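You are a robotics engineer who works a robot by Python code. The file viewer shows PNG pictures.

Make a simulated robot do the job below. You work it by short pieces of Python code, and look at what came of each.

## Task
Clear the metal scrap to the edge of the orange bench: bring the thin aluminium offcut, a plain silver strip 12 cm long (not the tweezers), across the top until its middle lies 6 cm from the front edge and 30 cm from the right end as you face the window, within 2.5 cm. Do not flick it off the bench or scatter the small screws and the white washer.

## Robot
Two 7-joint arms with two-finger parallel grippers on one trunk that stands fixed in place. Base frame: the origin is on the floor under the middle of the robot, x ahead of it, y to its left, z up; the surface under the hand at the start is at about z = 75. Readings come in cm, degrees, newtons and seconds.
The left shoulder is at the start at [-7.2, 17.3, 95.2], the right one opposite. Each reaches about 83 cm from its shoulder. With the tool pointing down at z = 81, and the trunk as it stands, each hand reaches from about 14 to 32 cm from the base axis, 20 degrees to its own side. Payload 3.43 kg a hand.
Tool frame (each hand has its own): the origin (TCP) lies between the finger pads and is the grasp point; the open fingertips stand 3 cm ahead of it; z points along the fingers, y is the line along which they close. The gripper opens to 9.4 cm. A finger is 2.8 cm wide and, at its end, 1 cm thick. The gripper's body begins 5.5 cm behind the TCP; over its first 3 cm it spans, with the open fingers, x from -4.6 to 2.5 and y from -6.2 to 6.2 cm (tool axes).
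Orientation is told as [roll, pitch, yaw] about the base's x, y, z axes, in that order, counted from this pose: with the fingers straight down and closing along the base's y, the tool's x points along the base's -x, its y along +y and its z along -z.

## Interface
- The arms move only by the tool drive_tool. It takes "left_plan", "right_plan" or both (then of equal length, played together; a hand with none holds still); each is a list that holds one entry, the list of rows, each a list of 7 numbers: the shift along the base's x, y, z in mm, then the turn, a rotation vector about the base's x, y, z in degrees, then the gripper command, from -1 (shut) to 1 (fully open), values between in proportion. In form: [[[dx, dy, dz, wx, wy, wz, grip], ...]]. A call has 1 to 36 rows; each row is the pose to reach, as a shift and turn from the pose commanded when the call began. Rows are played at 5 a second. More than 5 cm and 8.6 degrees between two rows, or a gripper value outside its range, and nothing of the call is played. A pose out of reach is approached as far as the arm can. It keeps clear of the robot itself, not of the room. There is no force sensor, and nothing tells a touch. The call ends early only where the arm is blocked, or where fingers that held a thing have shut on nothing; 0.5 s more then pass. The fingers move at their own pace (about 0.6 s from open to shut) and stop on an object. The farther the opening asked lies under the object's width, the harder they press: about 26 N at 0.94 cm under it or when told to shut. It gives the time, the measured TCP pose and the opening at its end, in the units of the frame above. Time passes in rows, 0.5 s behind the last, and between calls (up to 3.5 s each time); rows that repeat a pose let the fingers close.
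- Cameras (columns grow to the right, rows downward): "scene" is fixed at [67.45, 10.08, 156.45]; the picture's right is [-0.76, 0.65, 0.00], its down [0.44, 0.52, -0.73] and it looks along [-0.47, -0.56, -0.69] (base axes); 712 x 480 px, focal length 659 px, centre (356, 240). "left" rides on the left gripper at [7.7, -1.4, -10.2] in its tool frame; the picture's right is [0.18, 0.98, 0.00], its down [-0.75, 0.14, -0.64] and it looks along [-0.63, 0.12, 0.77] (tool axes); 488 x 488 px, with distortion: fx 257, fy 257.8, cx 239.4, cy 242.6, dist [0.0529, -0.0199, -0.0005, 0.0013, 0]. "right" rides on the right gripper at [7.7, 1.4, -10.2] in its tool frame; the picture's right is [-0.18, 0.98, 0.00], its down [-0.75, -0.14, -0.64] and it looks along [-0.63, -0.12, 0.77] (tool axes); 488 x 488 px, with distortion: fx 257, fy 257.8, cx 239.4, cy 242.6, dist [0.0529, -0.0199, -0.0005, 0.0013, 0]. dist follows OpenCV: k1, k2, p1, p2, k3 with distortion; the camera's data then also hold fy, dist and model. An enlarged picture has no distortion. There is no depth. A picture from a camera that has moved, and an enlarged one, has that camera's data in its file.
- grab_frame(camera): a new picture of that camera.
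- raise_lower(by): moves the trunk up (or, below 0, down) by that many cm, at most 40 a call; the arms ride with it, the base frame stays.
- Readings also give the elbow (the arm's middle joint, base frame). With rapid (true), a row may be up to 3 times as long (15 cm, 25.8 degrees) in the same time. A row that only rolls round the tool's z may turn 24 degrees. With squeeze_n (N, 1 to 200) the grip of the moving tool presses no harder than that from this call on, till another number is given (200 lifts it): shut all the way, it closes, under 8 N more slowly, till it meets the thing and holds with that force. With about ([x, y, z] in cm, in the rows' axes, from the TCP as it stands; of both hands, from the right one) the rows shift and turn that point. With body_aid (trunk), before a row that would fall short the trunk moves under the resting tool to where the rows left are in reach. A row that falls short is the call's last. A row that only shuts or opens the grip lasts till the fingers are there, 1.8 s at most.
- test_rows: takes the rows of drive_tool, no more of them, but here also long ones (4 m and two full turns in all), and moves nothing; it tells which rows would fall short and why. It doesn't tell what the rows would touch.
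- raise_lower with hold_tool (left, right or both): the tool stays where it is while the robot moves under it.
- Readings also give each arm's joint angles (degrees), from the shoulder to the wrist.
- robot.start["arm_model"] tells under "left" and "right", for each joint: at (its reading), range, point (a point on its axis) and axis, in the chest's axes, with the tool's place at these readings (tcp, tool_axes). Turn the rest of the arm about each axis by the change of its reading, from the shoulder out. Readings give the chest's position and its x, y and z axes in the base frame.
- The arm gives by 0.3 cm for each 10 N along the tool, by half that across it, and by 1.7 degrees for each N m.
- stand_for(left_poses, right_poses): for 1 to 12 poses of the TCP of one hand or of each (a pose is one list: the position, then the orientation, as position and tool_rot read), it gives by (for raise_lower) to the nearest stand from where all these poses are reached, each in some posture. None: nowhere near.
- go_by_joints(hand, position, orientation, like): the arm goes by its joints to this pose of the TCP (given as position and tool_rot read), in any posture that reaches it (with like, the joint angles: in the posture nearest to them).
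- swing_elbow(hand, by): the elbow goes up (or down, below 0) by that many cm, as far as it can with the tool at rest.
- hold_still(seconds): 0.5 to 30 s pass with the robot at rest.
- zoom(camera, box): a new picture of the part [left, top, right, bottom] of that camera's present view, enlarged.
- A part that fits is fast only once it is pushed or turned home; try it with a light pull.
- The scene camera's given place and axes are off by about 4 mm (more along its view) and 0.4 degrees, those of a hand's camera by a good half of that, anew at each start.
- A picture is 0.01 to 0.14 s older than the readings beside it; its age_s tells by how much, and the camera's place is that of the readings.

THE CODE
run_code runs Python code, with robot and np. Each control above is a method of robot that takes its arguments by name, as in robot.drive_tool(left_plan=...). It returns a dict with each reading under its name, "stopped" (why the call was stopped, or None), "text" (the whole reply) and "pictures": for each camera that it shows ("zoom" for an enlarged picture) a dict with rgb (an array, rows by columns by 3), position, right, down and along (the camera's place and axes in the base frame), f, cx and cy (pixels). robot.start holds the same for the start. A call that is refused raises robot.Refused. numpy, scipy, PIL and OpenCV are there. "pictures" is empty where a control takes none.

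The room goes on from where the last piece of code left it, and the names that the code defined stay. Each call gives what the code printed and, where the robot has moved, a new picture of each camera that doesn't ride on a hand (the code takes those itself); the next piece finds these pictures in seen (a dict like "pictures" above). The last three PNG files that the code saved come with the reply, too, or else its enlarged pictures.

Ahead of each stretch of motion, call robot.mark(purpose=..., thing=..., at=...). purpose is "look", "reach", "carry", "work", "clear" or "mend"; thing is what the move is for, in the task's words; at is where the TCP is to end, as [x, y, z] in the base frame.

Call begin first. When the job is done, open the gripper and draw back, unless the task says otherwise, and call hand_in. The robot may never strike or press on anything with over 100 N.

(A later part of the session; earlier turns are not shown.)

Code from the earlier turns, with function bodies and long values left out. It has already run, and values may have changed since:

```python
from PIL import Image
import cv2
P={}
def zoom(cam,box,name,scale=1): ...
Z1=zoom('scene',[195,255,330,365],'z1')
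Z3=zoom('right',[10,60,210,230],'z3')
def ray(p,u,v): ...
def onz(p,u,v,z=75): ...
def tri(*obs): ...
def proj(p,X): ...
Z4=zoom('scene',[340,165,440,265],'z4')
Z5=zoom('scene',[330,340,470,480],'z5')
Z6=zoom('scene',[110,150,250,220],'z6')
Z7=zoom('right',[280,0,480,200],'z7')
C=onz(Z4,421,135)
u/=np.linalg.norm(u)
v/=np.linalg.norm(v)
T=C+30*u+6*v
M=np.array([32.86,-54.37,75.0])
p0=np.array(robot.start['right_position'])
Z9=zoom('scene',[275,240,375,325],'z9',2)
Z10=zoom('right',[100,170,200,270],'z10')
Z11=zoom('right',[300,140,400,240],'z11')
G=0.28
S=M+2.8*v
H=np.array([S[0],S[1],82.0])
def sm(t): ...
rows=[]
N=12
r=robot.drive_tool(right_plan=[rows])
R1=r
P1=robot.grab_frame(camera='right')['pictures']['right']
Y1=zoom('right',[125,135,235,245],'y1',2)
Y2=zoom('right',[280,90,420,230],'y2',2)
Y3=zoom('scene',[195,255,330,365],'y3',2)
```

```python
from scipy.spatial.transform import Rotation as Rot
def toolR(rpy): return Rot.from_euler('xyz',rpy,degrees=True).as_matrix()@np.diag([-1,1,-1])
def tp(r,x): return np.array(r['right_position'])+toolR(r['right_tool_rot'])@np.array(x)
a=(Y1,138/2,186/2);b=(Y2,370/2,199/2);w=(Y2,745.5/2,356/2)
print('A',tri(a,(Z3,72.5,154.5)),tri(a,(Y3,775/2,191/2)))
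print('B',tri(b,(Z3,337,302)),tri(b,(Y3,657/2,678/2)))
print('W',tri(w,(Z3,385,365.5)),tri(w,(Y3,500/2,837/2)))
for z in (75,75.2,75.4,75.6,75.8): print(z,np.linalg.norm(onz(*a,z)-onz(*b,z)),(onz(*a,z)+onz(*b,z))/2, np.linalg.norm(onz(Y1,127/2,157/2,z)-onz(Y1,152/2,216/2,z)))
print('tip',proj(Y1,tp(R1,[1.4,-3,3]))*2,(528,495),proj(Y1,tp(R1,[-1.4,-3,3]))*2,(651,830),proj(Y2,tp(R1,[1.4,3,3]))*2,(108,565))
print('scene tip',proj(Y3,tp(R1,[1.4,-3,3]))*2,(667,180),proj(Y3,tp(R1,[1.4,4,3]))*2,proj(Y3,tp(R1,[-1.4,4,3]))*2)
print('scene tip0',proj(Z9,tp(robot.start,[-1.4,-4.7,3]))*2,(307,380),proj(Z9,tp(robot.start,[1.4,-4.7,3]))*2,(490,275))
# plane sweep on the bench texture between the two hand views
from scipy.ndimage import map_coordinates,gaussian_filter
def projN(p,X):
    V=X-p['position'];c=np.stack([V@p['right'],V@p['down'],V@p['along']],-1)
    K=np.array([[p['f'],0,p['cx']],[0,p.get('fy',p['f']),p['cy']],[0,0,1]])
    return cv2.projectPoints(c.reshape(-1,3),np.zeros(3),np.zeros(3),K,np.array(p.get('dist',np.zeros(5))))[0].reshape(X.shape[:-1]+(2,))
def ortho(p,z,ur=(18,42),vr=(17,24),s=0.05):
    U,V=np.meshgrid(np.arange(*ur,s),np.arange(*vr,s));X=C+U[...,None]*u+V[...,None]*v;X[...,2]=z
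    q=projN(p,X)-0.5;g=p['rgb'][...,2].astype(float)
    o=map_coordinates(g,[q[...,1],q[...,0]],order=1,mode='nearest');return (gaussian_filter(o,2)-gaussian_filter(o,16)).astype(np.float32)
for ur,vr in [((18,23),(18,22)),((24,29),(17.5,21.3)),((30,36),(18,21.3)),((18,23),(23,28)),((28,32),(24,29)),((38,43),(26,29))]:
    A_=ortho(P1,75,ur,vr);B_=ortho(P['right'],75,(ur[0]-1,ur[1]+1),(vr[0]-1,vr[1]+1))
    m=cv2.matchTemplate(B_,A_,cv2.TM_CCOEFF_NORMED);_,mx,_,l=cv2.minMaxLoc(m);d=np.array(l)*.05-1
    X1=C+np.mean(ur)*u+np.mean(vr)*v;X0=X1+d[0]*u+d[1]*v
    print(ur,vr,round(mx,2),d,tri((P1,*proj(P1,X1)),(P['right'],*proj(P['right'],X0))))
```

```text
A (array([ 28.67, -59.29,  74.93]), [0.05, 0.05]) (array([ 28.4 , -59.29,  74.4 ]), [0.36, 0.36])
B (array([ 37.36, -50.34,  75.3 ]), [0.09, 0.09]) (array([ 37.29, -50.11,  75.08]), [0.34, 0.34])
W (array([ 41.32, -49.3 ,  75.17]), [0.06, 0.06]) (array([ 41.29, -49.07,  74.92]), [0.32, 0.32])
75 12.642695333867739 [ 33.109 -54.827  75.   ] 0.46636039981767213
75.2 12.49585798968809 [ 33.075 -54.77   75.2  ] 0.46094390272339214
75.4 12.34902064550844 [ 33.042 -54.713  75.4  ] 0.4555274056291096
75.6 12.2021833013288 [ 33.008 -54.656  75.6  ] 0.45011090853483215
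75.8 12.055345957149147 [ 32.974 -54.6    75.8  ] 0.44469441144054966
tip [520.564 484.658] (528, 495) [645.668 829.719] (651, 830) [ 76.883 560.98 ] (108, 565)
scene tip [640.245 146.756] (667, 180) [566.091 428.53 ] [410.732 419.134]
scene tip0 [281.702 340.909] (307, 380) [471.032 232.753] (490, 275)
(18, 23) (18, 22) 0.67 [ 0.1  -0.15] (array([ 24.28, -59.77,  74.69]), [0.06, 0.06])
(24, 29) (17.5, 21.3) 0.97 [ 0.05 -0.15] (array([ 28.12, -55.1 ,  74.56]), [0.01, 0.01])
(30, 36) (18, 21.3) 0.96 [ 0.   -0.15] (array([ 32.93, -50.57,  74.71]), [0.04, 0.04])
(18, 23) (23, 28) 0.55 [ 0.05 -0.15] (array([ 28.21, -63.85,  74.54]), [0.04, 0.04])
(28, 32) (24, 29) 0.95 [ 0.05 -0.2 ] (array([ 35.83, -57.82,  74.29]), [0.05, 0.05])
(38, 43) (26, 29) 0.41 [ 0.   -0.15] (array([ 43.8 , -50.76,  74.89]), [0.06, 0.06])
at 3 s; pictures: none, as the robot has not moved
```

```python
from scipy.optimize import least_squares
Y4=robot.zoom(camera='scene',box=[170,235,390,385])['pictures']['zoom']
def ortho2(p,ur,vr,s=0.04,z=75):
    U,V=np.meshgrid(ur[0]+s*np.arange(round((ur[1]-ur[0])/s)+1),vr[0]+s*np.arange(round((vr[1]-vr[0])/s)+1));X=C+U[...,None]*u+V[...,None]*v;X[...,2]=z
    q=projN(p,X)-0.5;g=p['rgb'][...,2].astype(float)+p['rgb'][...,1]
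    ok=q.min()>1 and q[...,0].max()<g.shape[1]-2 and q[...,1].max()<g.shape[0]-2
    o=map_coordinates(g,[q[...,1],q[...,0]],order=1,mode='nearest');return (gaussian_filter(o,2.5)-gaussian_filter(o,14)).astype(np.float32),ok
def match(pa,pb,uc,vc,h=1.4,m=1.0,s=0.04):
    A_,o1=ortho2(pa,(uc-h,uc+h),(vc-h,vc+h));B_,o2=ortho2(pb,(uc-h-m,uc+h+m),(vc-h-m,vc+h+m))
    if not(o1 and o2): return None
    c=cv2.matchTemplate(B_,A_,cv2.TM_CCOEFF_NORMED);_,mx,_,(x,y)=cv2.minMaxLoc(c)
    if mx<0.85 or not(0<x<c.shape[1]-1 and 0<y<c.shape[0]-1): return None
    dx=(c[y,x-1]-c[y,x+1])/(2*(c[y,x-1]-2*mx+c[y,x+1]));dy=(c[y-1,x]-c[y+1,x])/(2*(c[y-1,x]-2*mx+c[y+1,x]))
    return proj(pb,C+(uc+(x+dx)*s-m)*u+(vc+(y+dy)*s-m)*v)
def nrm(p,px):
    o,d=ray(p,*px);B=np.array([p['right'],p['down'],p['along']]);c=np.linalg.solve(B.T,d);return c[:2]/c[2]
pts=[];obs=[]
for uc in np.arange(14,47,2.5):
  for vc in np.arange(7,36,2.5):
    if 22<uc<38.5 and 20.3<vc<24.6: continue
    if any(abs(uc-a_)<2.4 and abs(vc-b_)<2.4 for a_,b_ in [(39.9,24.5),(38.9,17.4),(30.8,30.6),(23.8,31.7)]): continue
    X=C+uc*u+vc*v
    m1=match(P['right'],P1,uc,vc);ms=match(P['right'],Y4,uc,vc)
    if m1 is None and ms is None: continue
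    k=len(pts);pts.append(X[:2]);obs.append((0,k,nrm(P['right'],proj(P['right'],X))))
    if m1 is not None: obs.append((1,k,nrm(P1,m1)))
    if ms is not None: obs.append((2,k,nrm(Y4,ms)))
print(len(pts),[sum(o[0]==i for o in obs) for i in range(3)])
pts=np.array(pts);cams=[P['right'],P1,Y4];RD=[robot.start,R1]
def orth(p):
    U_,_,V_=np.linalg.svd(np.array([p['right'],p['down'],p['along']]).T);return U_@V_
Rct=toolR(R1['right_tool_rot']).T@orth(P1)
TR=[orth(cams[i])@Rct.T for i in (0,1)]
tips=[(1,1,1,-1,Y1,(264,247.5)),(1,1,-1,-1,Y1,(325.5,415)),(1,1,1,1,Y2,(54,282.5)),
      (0,0,1,-1,Z10,(273,126)),(0,0,-1,-1,Z10,(354,307)),(0,0,1,1,Z11,(136,126)),(0,0,-1,1,Z11,(130,347)),
      (2,1,1,-1,Y3,(333.5,90)),(2,0,-1,-1,Z9,(153.5,190)),(2,0,1,-1,Z9,(245,137.5))]
tipn=[nrm(t[4],t[5]) for t in tips]
ob=[(np.array([o[1] for o in obs if o[0]==i]),np.array([o[2] for o in obs if o[0]==i])) for i in range(3)]
rv=lambda w:Rot.from_rotvec(np.radians(w)).as_matrix()
def model(x):
    out=[];tl=[]
    for i in (0,1):
        n=x[12+6*i:18+6*i];t0=np.array(RD[i]['right_position']);Rn=rv(n[3:])
        out.append((t0+n[:3]+Rn@(cams[i]['position']-t0+orth(cams[i])@x[:3]),Rn@orth(cams[i])@rv(x[3:6])));tl.append((t0+n[:3],Rn@TR[i]))
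    out.append((Y4['position']+orth(Y4)@x[6:9],orth(Y4)@rv(x[9:12])));return out,tl
sig=np.array([.2,.2,.3,.22,.22,.22,.35,.35,.6,.4,.4,.4]+[.04]*3+[.08]*3+[.04]*3+[.08]*3+[2,.08,.04,.03])
def res(x):
    cm,tl=model(x);X=np.c_[pts+x[28:].reshape(-1,2),np.full(len(pts),75+x[24])];r=[x[:28]/sig]
    for i in range(3):
        c=(X[ob[i][0]]-cm[i][0])@cm[i][1];r.append(((c[:,:2]/c[:,2:]-ob[i][1])/[.0008,.001,.0002][i]).ravel())
    for t,n in zip(tips,tipn):
        Xt=tl[t[1]][0]+tl[t[1]][1]@[t[2]*(1.4+x[25]),t[3]*(RD[t[1]]['right_opening']/2+x[26]),3+x[27]]
        c=(Xt-cm[t[0]][0])@cm[t[0]][1];r.append((c[:2]/c[2]-n)/(.0004 if t[0]==2 else .0015))
    return np.concatenate(r)
sol=least_squares(res,np.zeros(28+2*len(pts)),loss='soft_l1',f_scale=2);x=sol.x
cov=np.linalg.inv(sol.jac.T@sol.jac)
print('hand',x[:6],'\nscene',x[6:12],'\nnoise',x[12:24],'\nz',75+x[24],np.sqrt(cov[24,24]),x[25:28],np.sqrt(np.mean(sol.fun**2)),sol.fun[-20:])
XC=x.copy();cm,tl=model(x)
def fix(p,i):
    q=dict(p);q['position']=cm[i][0];q['right'],q['down'],q['along']=cm[i][1].T;return q
print('A',tri((fix(Y1,1),69,93),(fix(Z3,0),72.5,154.5),(fix(Y3,2),387.5,95.5)))
print('B',tri((fix(Y2,1),185,99.5),(fix(Z3,0),337,302),(fix(Y3,2),328.5,339)))
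print('W',tri((fix(Y2,1),372.7,178),(fix(Z3,0),385,365.5),(fix(Y3,2),250,418.5)))
```

```text
43 [43, 9, 41]
hand [-0.144 -0.134  0.06  -0.034 -0.051 -0.171] 
scene [-0.036  0.093 -0.217  0.409 -0.169  0.004] 
noise [-0.012 -0.004 -0.006  0.011  0.012 -0.     0.01   0.003  0.006 -0.004
 -0.031 -0.016] 
z 74.937273000141 0.07163518518302407 [ 0.001  0.073 -0.002] 0.6842654578209973 [ 1.353  2.388  1.527  5.104  1.073  3.527 -1.841 -3.323 -0.886 -0.5
 -0.652 -2.285 -1.192 -4.008 -2.414 -0.319 -0.495  0.501  1.412 -0.505]
A (array([ 28.56, -58.97,  75.56]), [0.02, 0.04, 0.02])
B (array([ 37.1 , -50.38,  75.51]), [0.03, 0.03, 0.0])
W (array([ 41.1 , -49.39,  75.22]), [0.02, 0.01, 0.02])
at 3 s; pictures: 028_zoom.png
```

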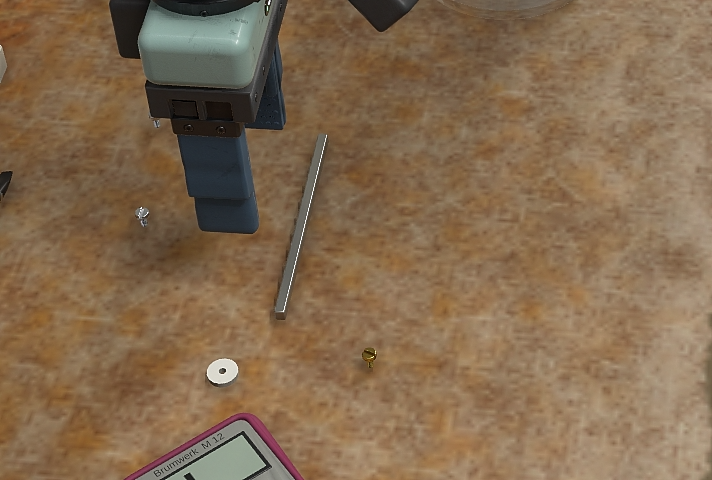

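```python
zt=74.97
C2=onz(fix(Z4,2),421,135,zt);F2=onz(fix(Z5,2),331,370,zt);E2=onz(fix(Z6,2),161,214,zt)
u2=(F2-C2)/np.linalg.norm(F2-C2);v2=(E2-C2)/np.linalg.norm(E2-C2)
T2=C2+30*u2+6*v2;M2=np.array([32.83,-54.675,zt])
uv=lambda X:np.array([(X-C2)@u2,(X-C2)@v2])
print(C2,u2,v2,'T',T2,'M',uv(M2),'hand',uv(np.array(R1['right_position'])),'edge in hand cam',uv(onz(fix(Z7,0),60,0,zt)))
assert np.linalg.norm(T2-T)<1.5
p1=np.array(R1['right_position']);u0,v0=uv(p1)
def W(uu,vv,z): X=C2+uu*u2+vv*v2;X[2]=z;return X
um,vm=uv(M2);zp=78.16
way=[(v0,81.5),(v0,80.4),(v0,79.3),(v0-.05,78.55),(v0-.15,78.22),(v0-.4,zp),(v0-.8,zp),(v0-1.3,zp),(v0-1.9,zp),(v0-2.6,zp),(v0-3.2,zp)]
rows=[[*map(float,(W(um,a_,z_)-p1)*10),0,0,0,G] for a_,z_ in way]
robot.mark(purpose='work',thing='thin aluminium offcut',at=list(map(float,W(30,6+1.65,zp))))
R2=robot.drive_tool(right_plan=[rows]);print(R2['text']);cmd2=W(um,*way[-1]);print(cmd2)
P2=robot.grab_frame(camera='right')['pictures']['right']
Y5=zoom('right',[80,40,400,280],'y5',2)
Y6=zoom('scene',[215,260,350,370],'y6',2)
```

```text
[ -4.925 -61.327  74.97 ] [0.704 0.71  0.   ] [ 0.707 -0.707  0.   ] T [ 20.445 -44.269  74.97 ] M [31.31  21.999] hand [31.458 24.655] edge in hand cam [42.789 -0.103]
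t: 5.8
left_position: [36.16, -3.89, 96.14]
left_tool_rot: [0.0, -0.1, 0.0]
left_opening: 9.43
left_joint angles: [-38.1, 31.2, -1.2, 77.5, -21.9, 76.4, 41.4]
left_elbow: [13.29, 14.76, 120.62]
right_position: [32.26, -54.26, 78.01]
right_tool_rot: [0.2, -0.2, -44.7]
right_opening: 6.01
right_joint angles: [32.2, 31.2, -11.3, 73.1, -2.7, 55.2, 3.1]
right_elbow: [12.15, -36.8, 112.2]
right joints allow a turn about the tool's z of: [200.0, -200.0]
trunk travel left (down, up): [-23.0, 10.5]
chest position: [-10.21, 0.04, 95.77]
chest axes: [[0.985, 0.0, -0.1724], [0.0, 1.0, 0.0], [0.1724, 0.0, 0.985]]
[ 32.298 -54.265  78.16 ]
y5 (488, 488, 3) {'position': array([ 27.69, -47.74,  88.16]), 'right': array([0.821, 0.57 , 0.005]), 'down': array([ 0.434, -0.631,  0.643]), 'along': array([ 0.37 , -0.526, -0.766]), 'f': 398.8, 'cx': 243.6, 'cy': 367.8, 'age_s': 0.053}
y6 (480, 712, 3) {'position': array([ 67.45,  10.08, 156.45]), 'right': array([-0.762,  0.647,  0.   ]), 'down': array([ 0.444,  0.522, -0.728]), 'along': array([-0.471, -0.555, -0.685]), 'f': 2877.4, 'cx': 676.7, 'cy': -87.3, 'age_s': 0.091}
at 6 s; pictures: scene, y5.png, y6.png
```

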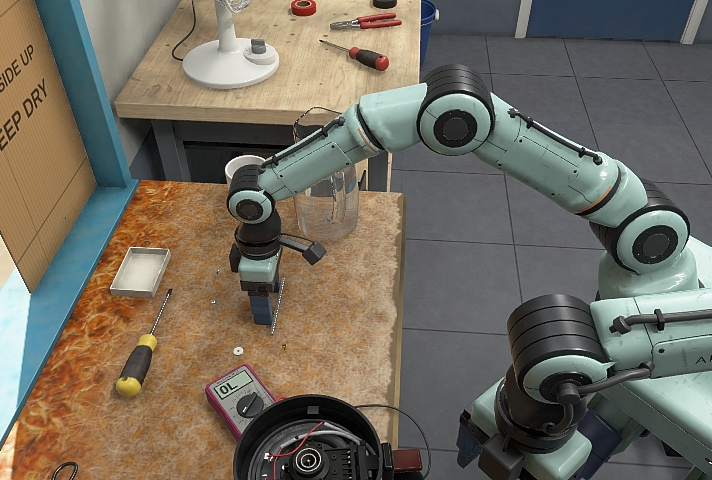

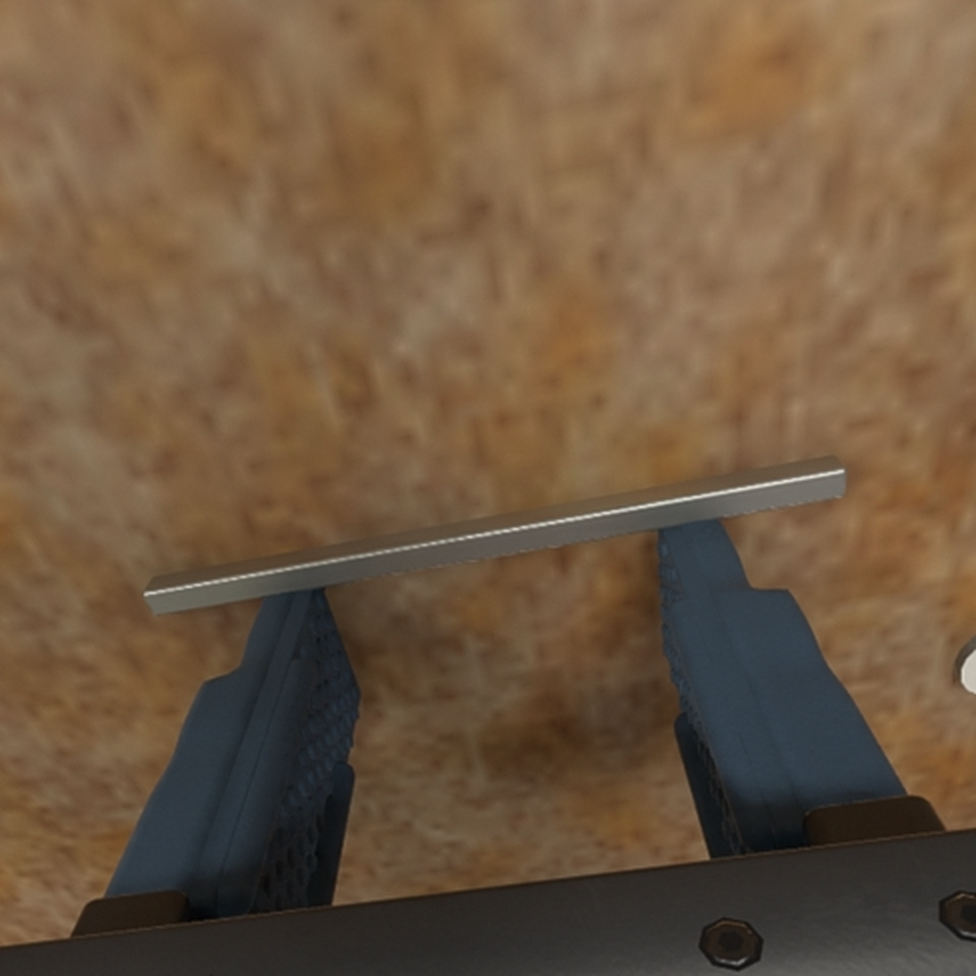

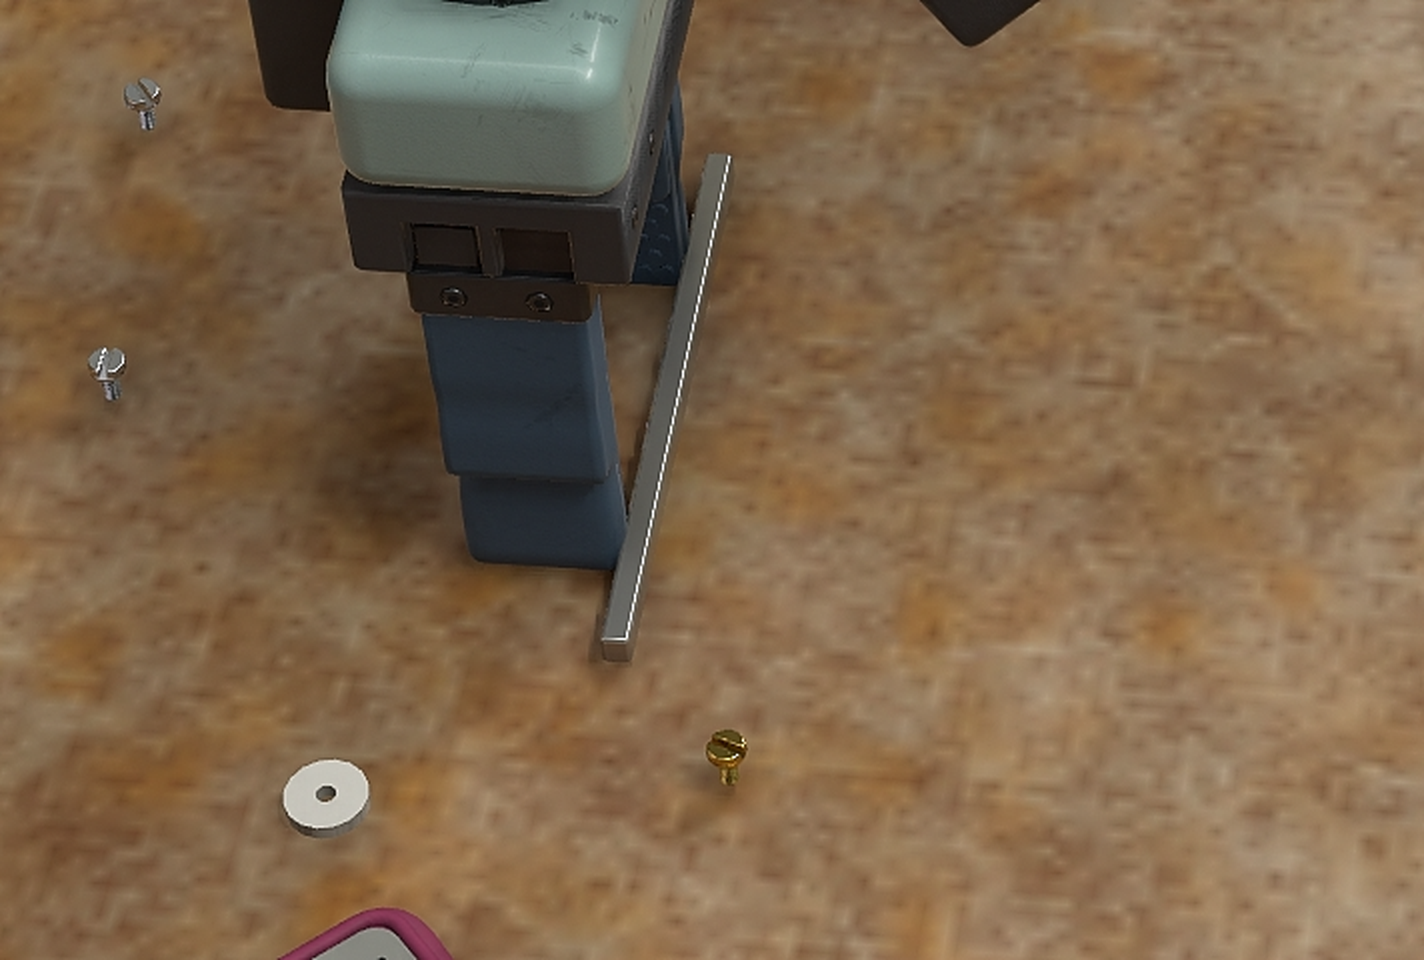

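```python
p2=np.array(R2['right_position']);goal=W(30.1,7.65,78.1);print(uv(p2),goal)
sp=np.array([.35,.7]+[1]*10+[.8,.55,.3,.12]);f=np.cumsum(sp)/sp.sum()
rows=[]
for a_ in f:
    d=(goal-p2)*np.array([a_,a_,min(1,a_*6)])*10
    rows.append([*map(float,d),0,0,0,G])
robot.mark(purpose='work',thing='thin aluminium offcut',at=list(map(float,goal)))
R3=robot.drive_tool(right_plan=[rows]);print(R3['text'])
P3=robot.grab_frame(camera='right')['pictures']['right']
Image.fromarray(P3['rgb']).resize((976,976),Image.LANCZOS).save('r3.png')
Y7=zoom('scene',[270,260,420,370],'y7',2)
```

```text
[31.203 21.303] [ 21.683 -45.364  78.1  ]
t: 9.4
left_position: [36.15, -3.88, 96.15]
left_tool_rot: [0.0, -0.1, 0.0]
left_opening: 9.43
left_joint angles: [-38.1, 31.2, -1.2, 77.5, -21.9, 76.4, 41.4]
left_elbow: [13.29, 14.76, 120.62]
right_position: [21.73, -45.32, 78.39]
right_tool_rot: [0.2, -0.2, -44.6]
right_opening: 6.01
right_joint angles: [27.4, 11.1, -14.2, 112.5, -9.0, 36.1, 8.3]
right_elbow: [5.46, -32.93, 120.6]
right joints allow a turn about the tool's z of: [220.0, -190.0]
trunk travel left (down, up): [-23.0, 10.5]
chest position: [-10.21, 0.04, 95.77]
chest axes: [[0.985, 0.0, -0.1724], [0.0, 1.0, 0.0], [0.1724, 0.0, 0.985]]
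y7 (480, 712, 3) {'position': array([ 67.45,  10.08, 156.45]), 'right': array([-0.762,  0.647,  0.   ]), 'down': array([ 0.444,  0.522, -0.728]), 'along': array([-0.471, -0.555, -0.685]), 'f': 2877.4, 'cx': 404.0, 'cy': -87.3, 'age_s': 0.097}
at 9 s; pictures: scene, r3.png, y7.png
```

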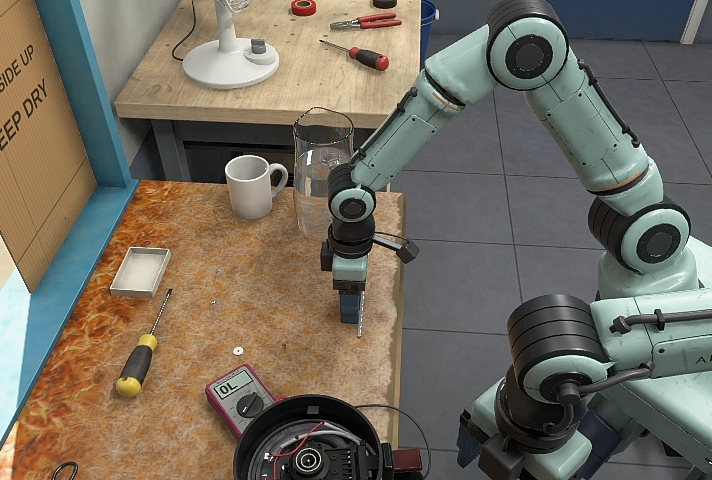

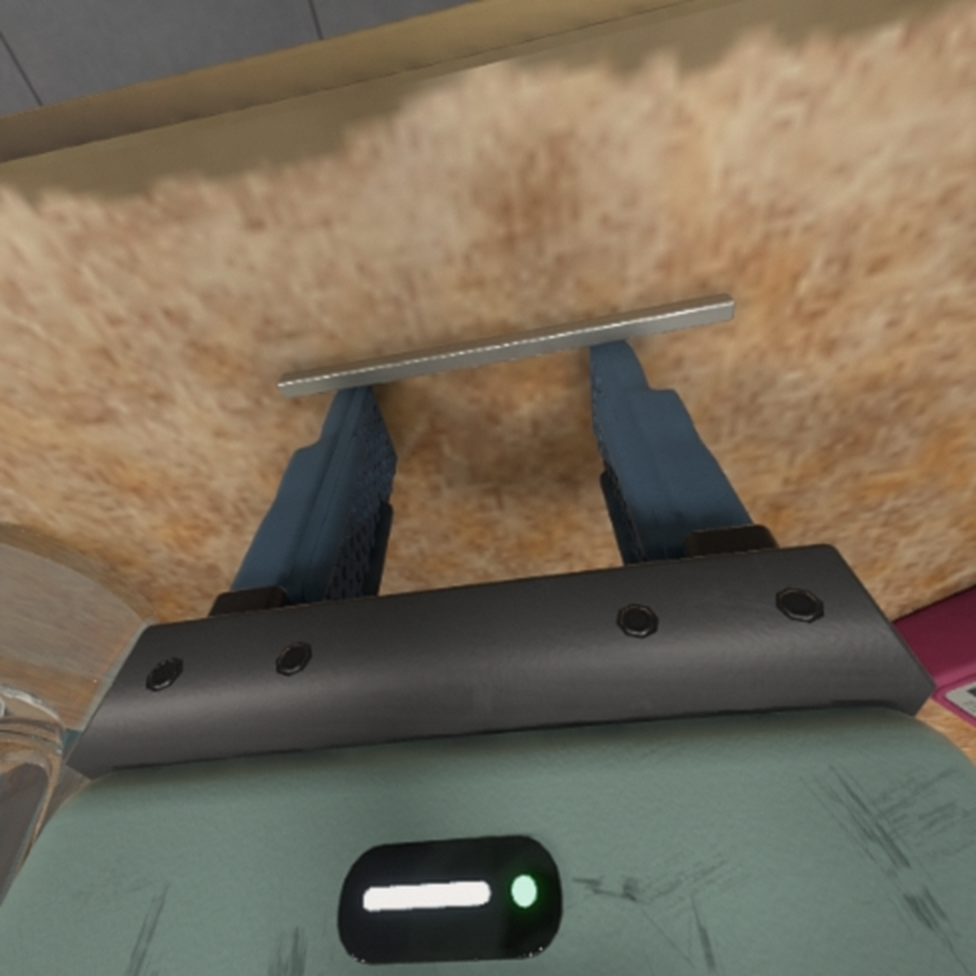

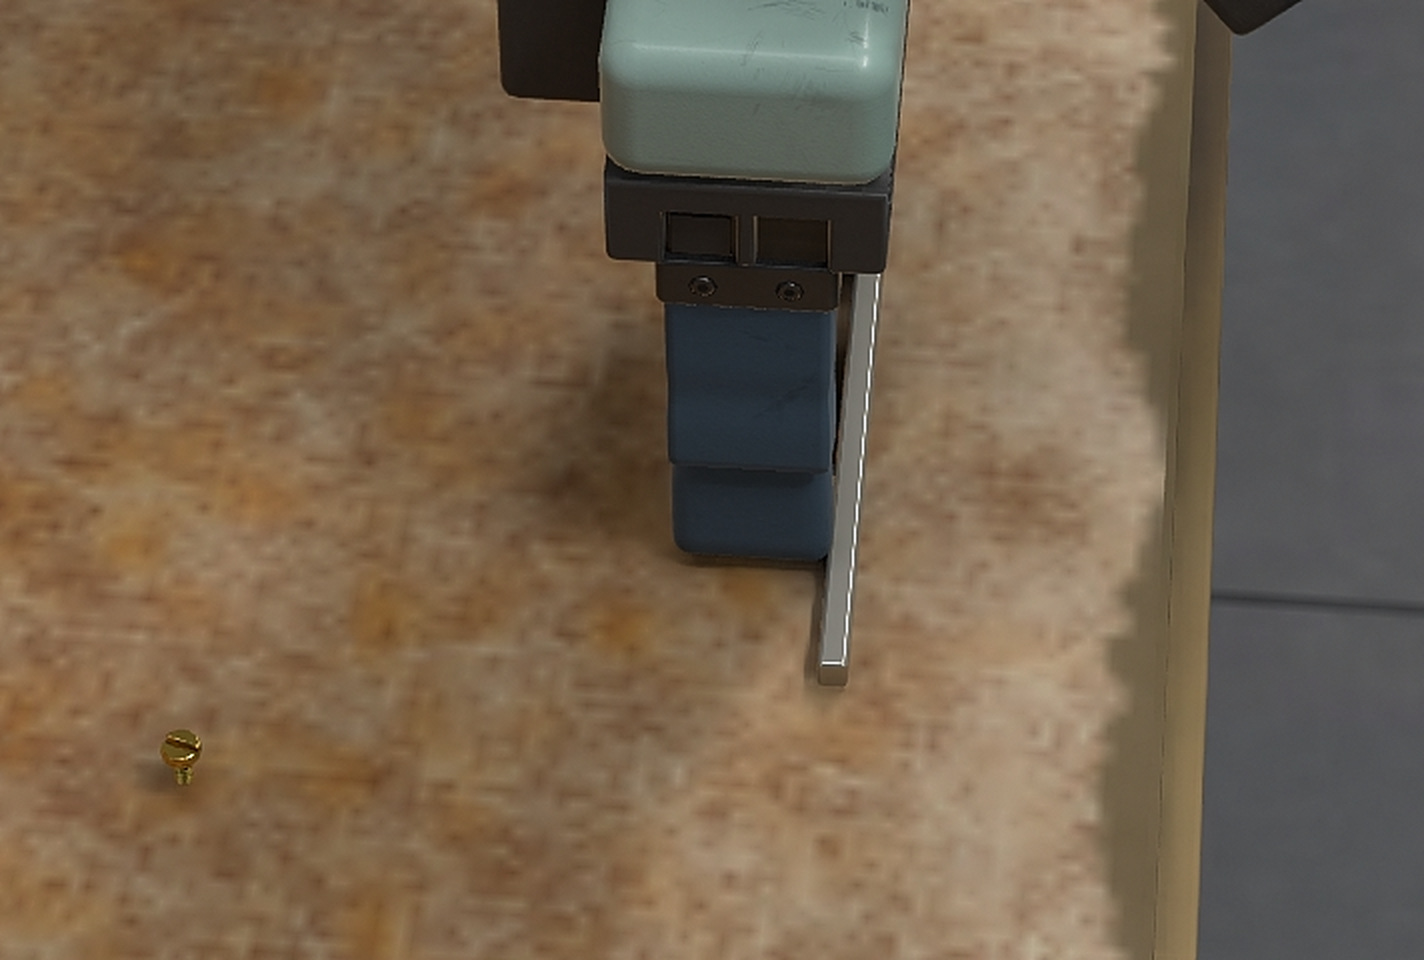

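```python
def fixh(p):
    q=dict(p);B=orth(p);q['position']=p['position']+B@XC[:3];q['right'],q['down'],q['along']=(B@rv(XC[3:6])).T;return q
q=fixh(P3);ea=uv(onz(q,281/2,390/2,75.5));eb=uv(onz(q,734/2,309/2,75.5));mid=(ea+eb)/2
print(ea,eb,mid,'edge',uv(onz(q,100,58.5,zt)),'outer lip',uv(onz(q,100,33,zt)),'scene end',uv(onz(fix(Y7,2),833/2,663/2,75.5)))
if np.linalg.norm(mid-[30,6])<0.8:
    p3=np.array(R3['right_position']);rows=[]
    for b_,z_,g_ in [(.4,.1,G),(1.0,.9,G),(1.7,2.8,.4),(2.4,5.6,.6),(3.1,8.8,.8),(3.7,11.8,1),(4.2,14,1),(4.5,15,1)]:
        d=b_*v2+np.array([0,0,z_])+u2*max(0,z_-1)*.2
        rows.append([*map(float,d*10),0,0,0,g_])
    robot.mark(purpose='clear',thing='thin aluminium offcut',at=list(map(float,p3+d)))
    R4=robot.drive_tool(right_plan=[rows]);print(R4['text'])
    P4=robot.grab_frame(camera='right')['pictures']['right']
    Image.fromarray(P4['rgb']).resize((976,976),Image.LANCZOS).save('r4.png')
    Y8=zoom('scene',[200,240,420,380],'y8',2)
```

```text
[24.482  5.921] [36.658  5.834] [30.57   5.877] edge [25.324 -0.123] outer lip [25.758 -0.874] scene end [36.76   5.876]
t: 11.4
left_position: [36.16, -3.89, 96.14]
left_tool_rot: [0.0, -0.1, 0.0]
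left_opening: 9.43
left_joint angles: [-38.1, 31.2, -1.2, 77.5, -21.9, 76.4, 41.4]
left_elbow: [13.29, 14.76, 120.62]
right_position: [26.92, -46.56, 92.86]
right_tool_rot: [0.1, -0.1, -44.6]
right_opening: 9.39
right_joint angles: [21.8, 4.5, -11.5, 91.3, -10.8, 65.0, 12.7]
right_elbow: [2.95, -31.27, 122.94]
right joints allow a turn about the tool's z of: [160.0, -180.0]
trunk travel left (down, up): [-23.0, 10.5]
chest position: [-10.21, 0.04, 95.77]
chest axes: [[0.985, 0.0, -0.1724], [0.0, 1.0, 0.0], [0.1724, 0.0, 0.985]]
y8 (480, 712, 3) {'position': array([ 67.45,  10.08, 156.45]), 'right': array([-0.762,  0.647,  0.   ]), 'down': array([ 0.444,  0.522, -0.728]), 'along': array([-0.471, -0.555, -0.685]), 'f': 2134.0, 'cx': 504.9, 'cy': 13.5, 'age_s': 0.083}
at 11 s; pictures: scene, r4.png, y8.png
```

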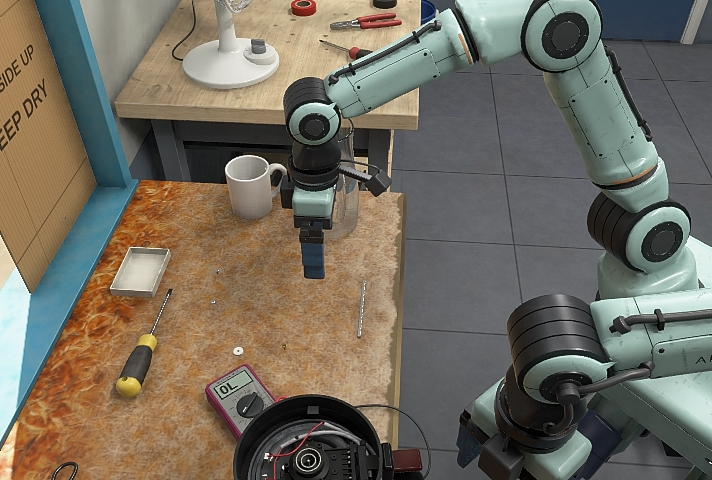

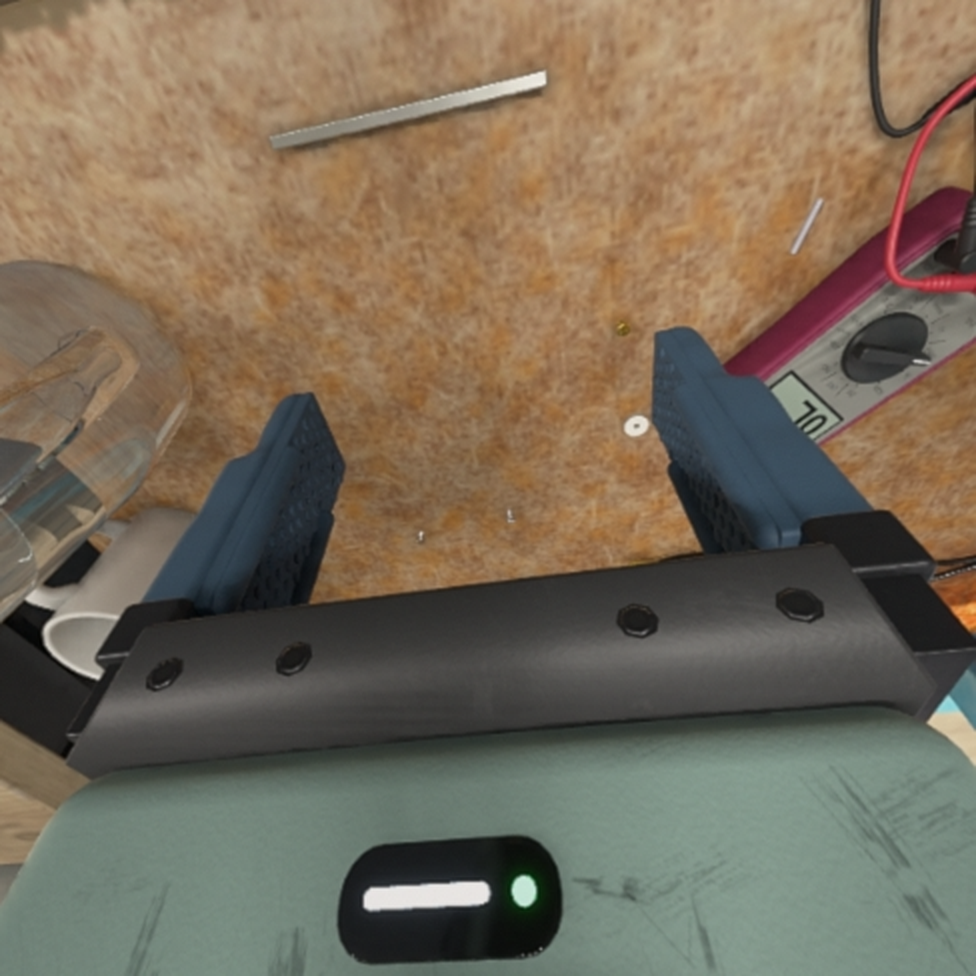

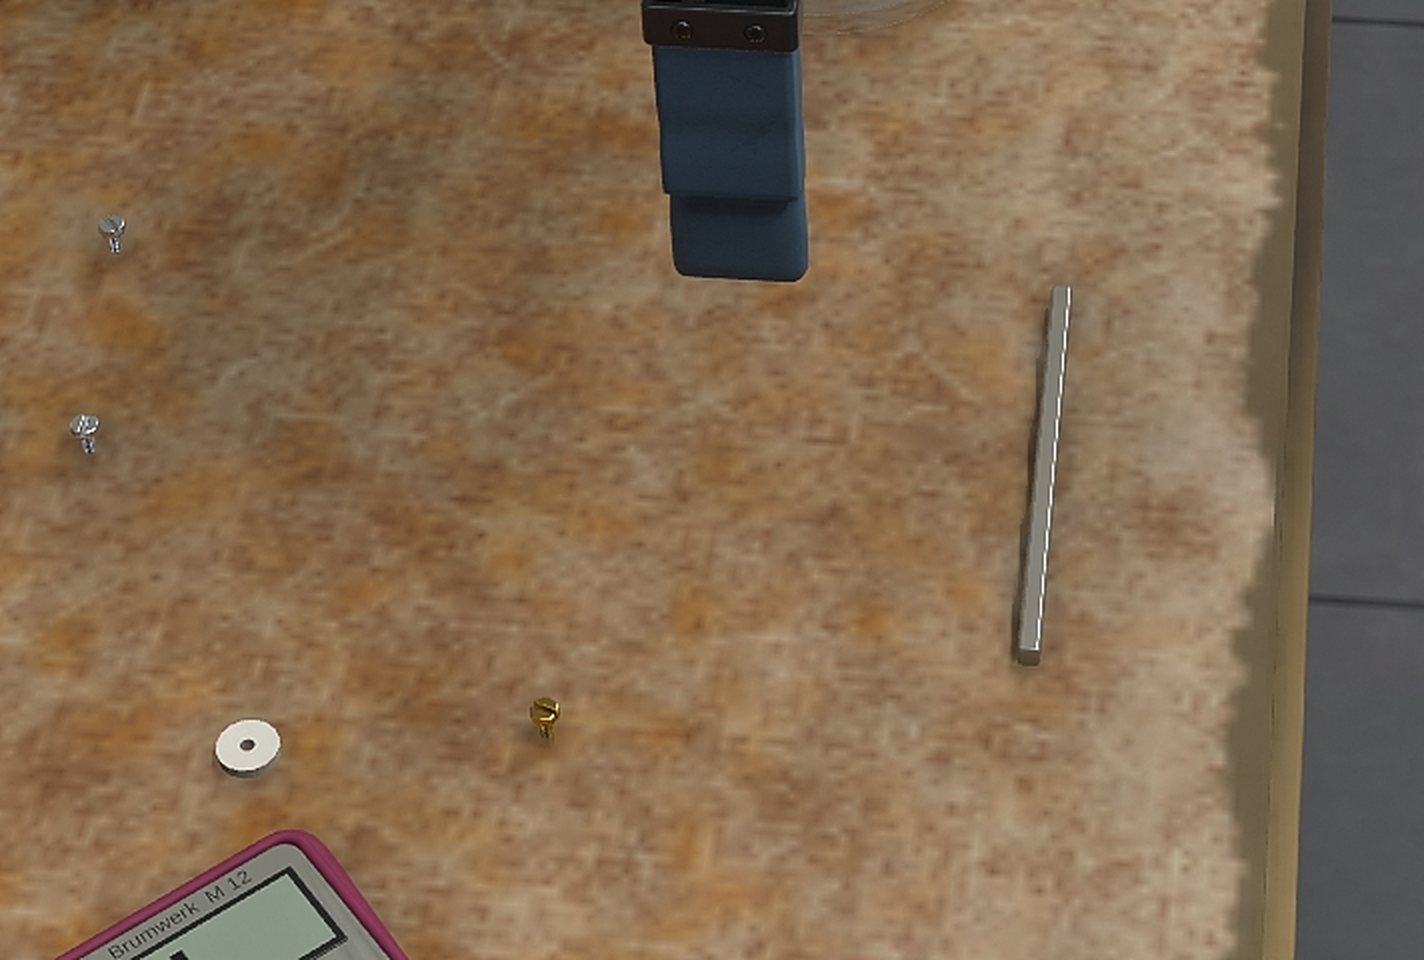

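```python
q=fix(Y8,2);ea=uv(onz(q,1063/2,286/2,75.5));eb=uv(onz(q,1030/2,648/2,75.5));print((ea+eb)/2,np.linalg.norm(ea-eb))
for n,a_,b_ in [('washer',(250,418),(247,744)),('brass',(451,396),(545,710)),('s1',(158,69),(112,225)),('s2',(140,203),(85,425))]:
    print(n,np.linalg.norm(onz(Z1,*a_)-onz(Y8,b_[0]/2,b_[1]/2)).round(2))
```

```text
[30.706  5.886] 12.089061473929288
washer 0.01
brass 0.05
s1 0.06
s2 0.02
at 11 s; pictures: none, as the robot has not moved
```

Request:
hand_in()

```text
Handed in.
```

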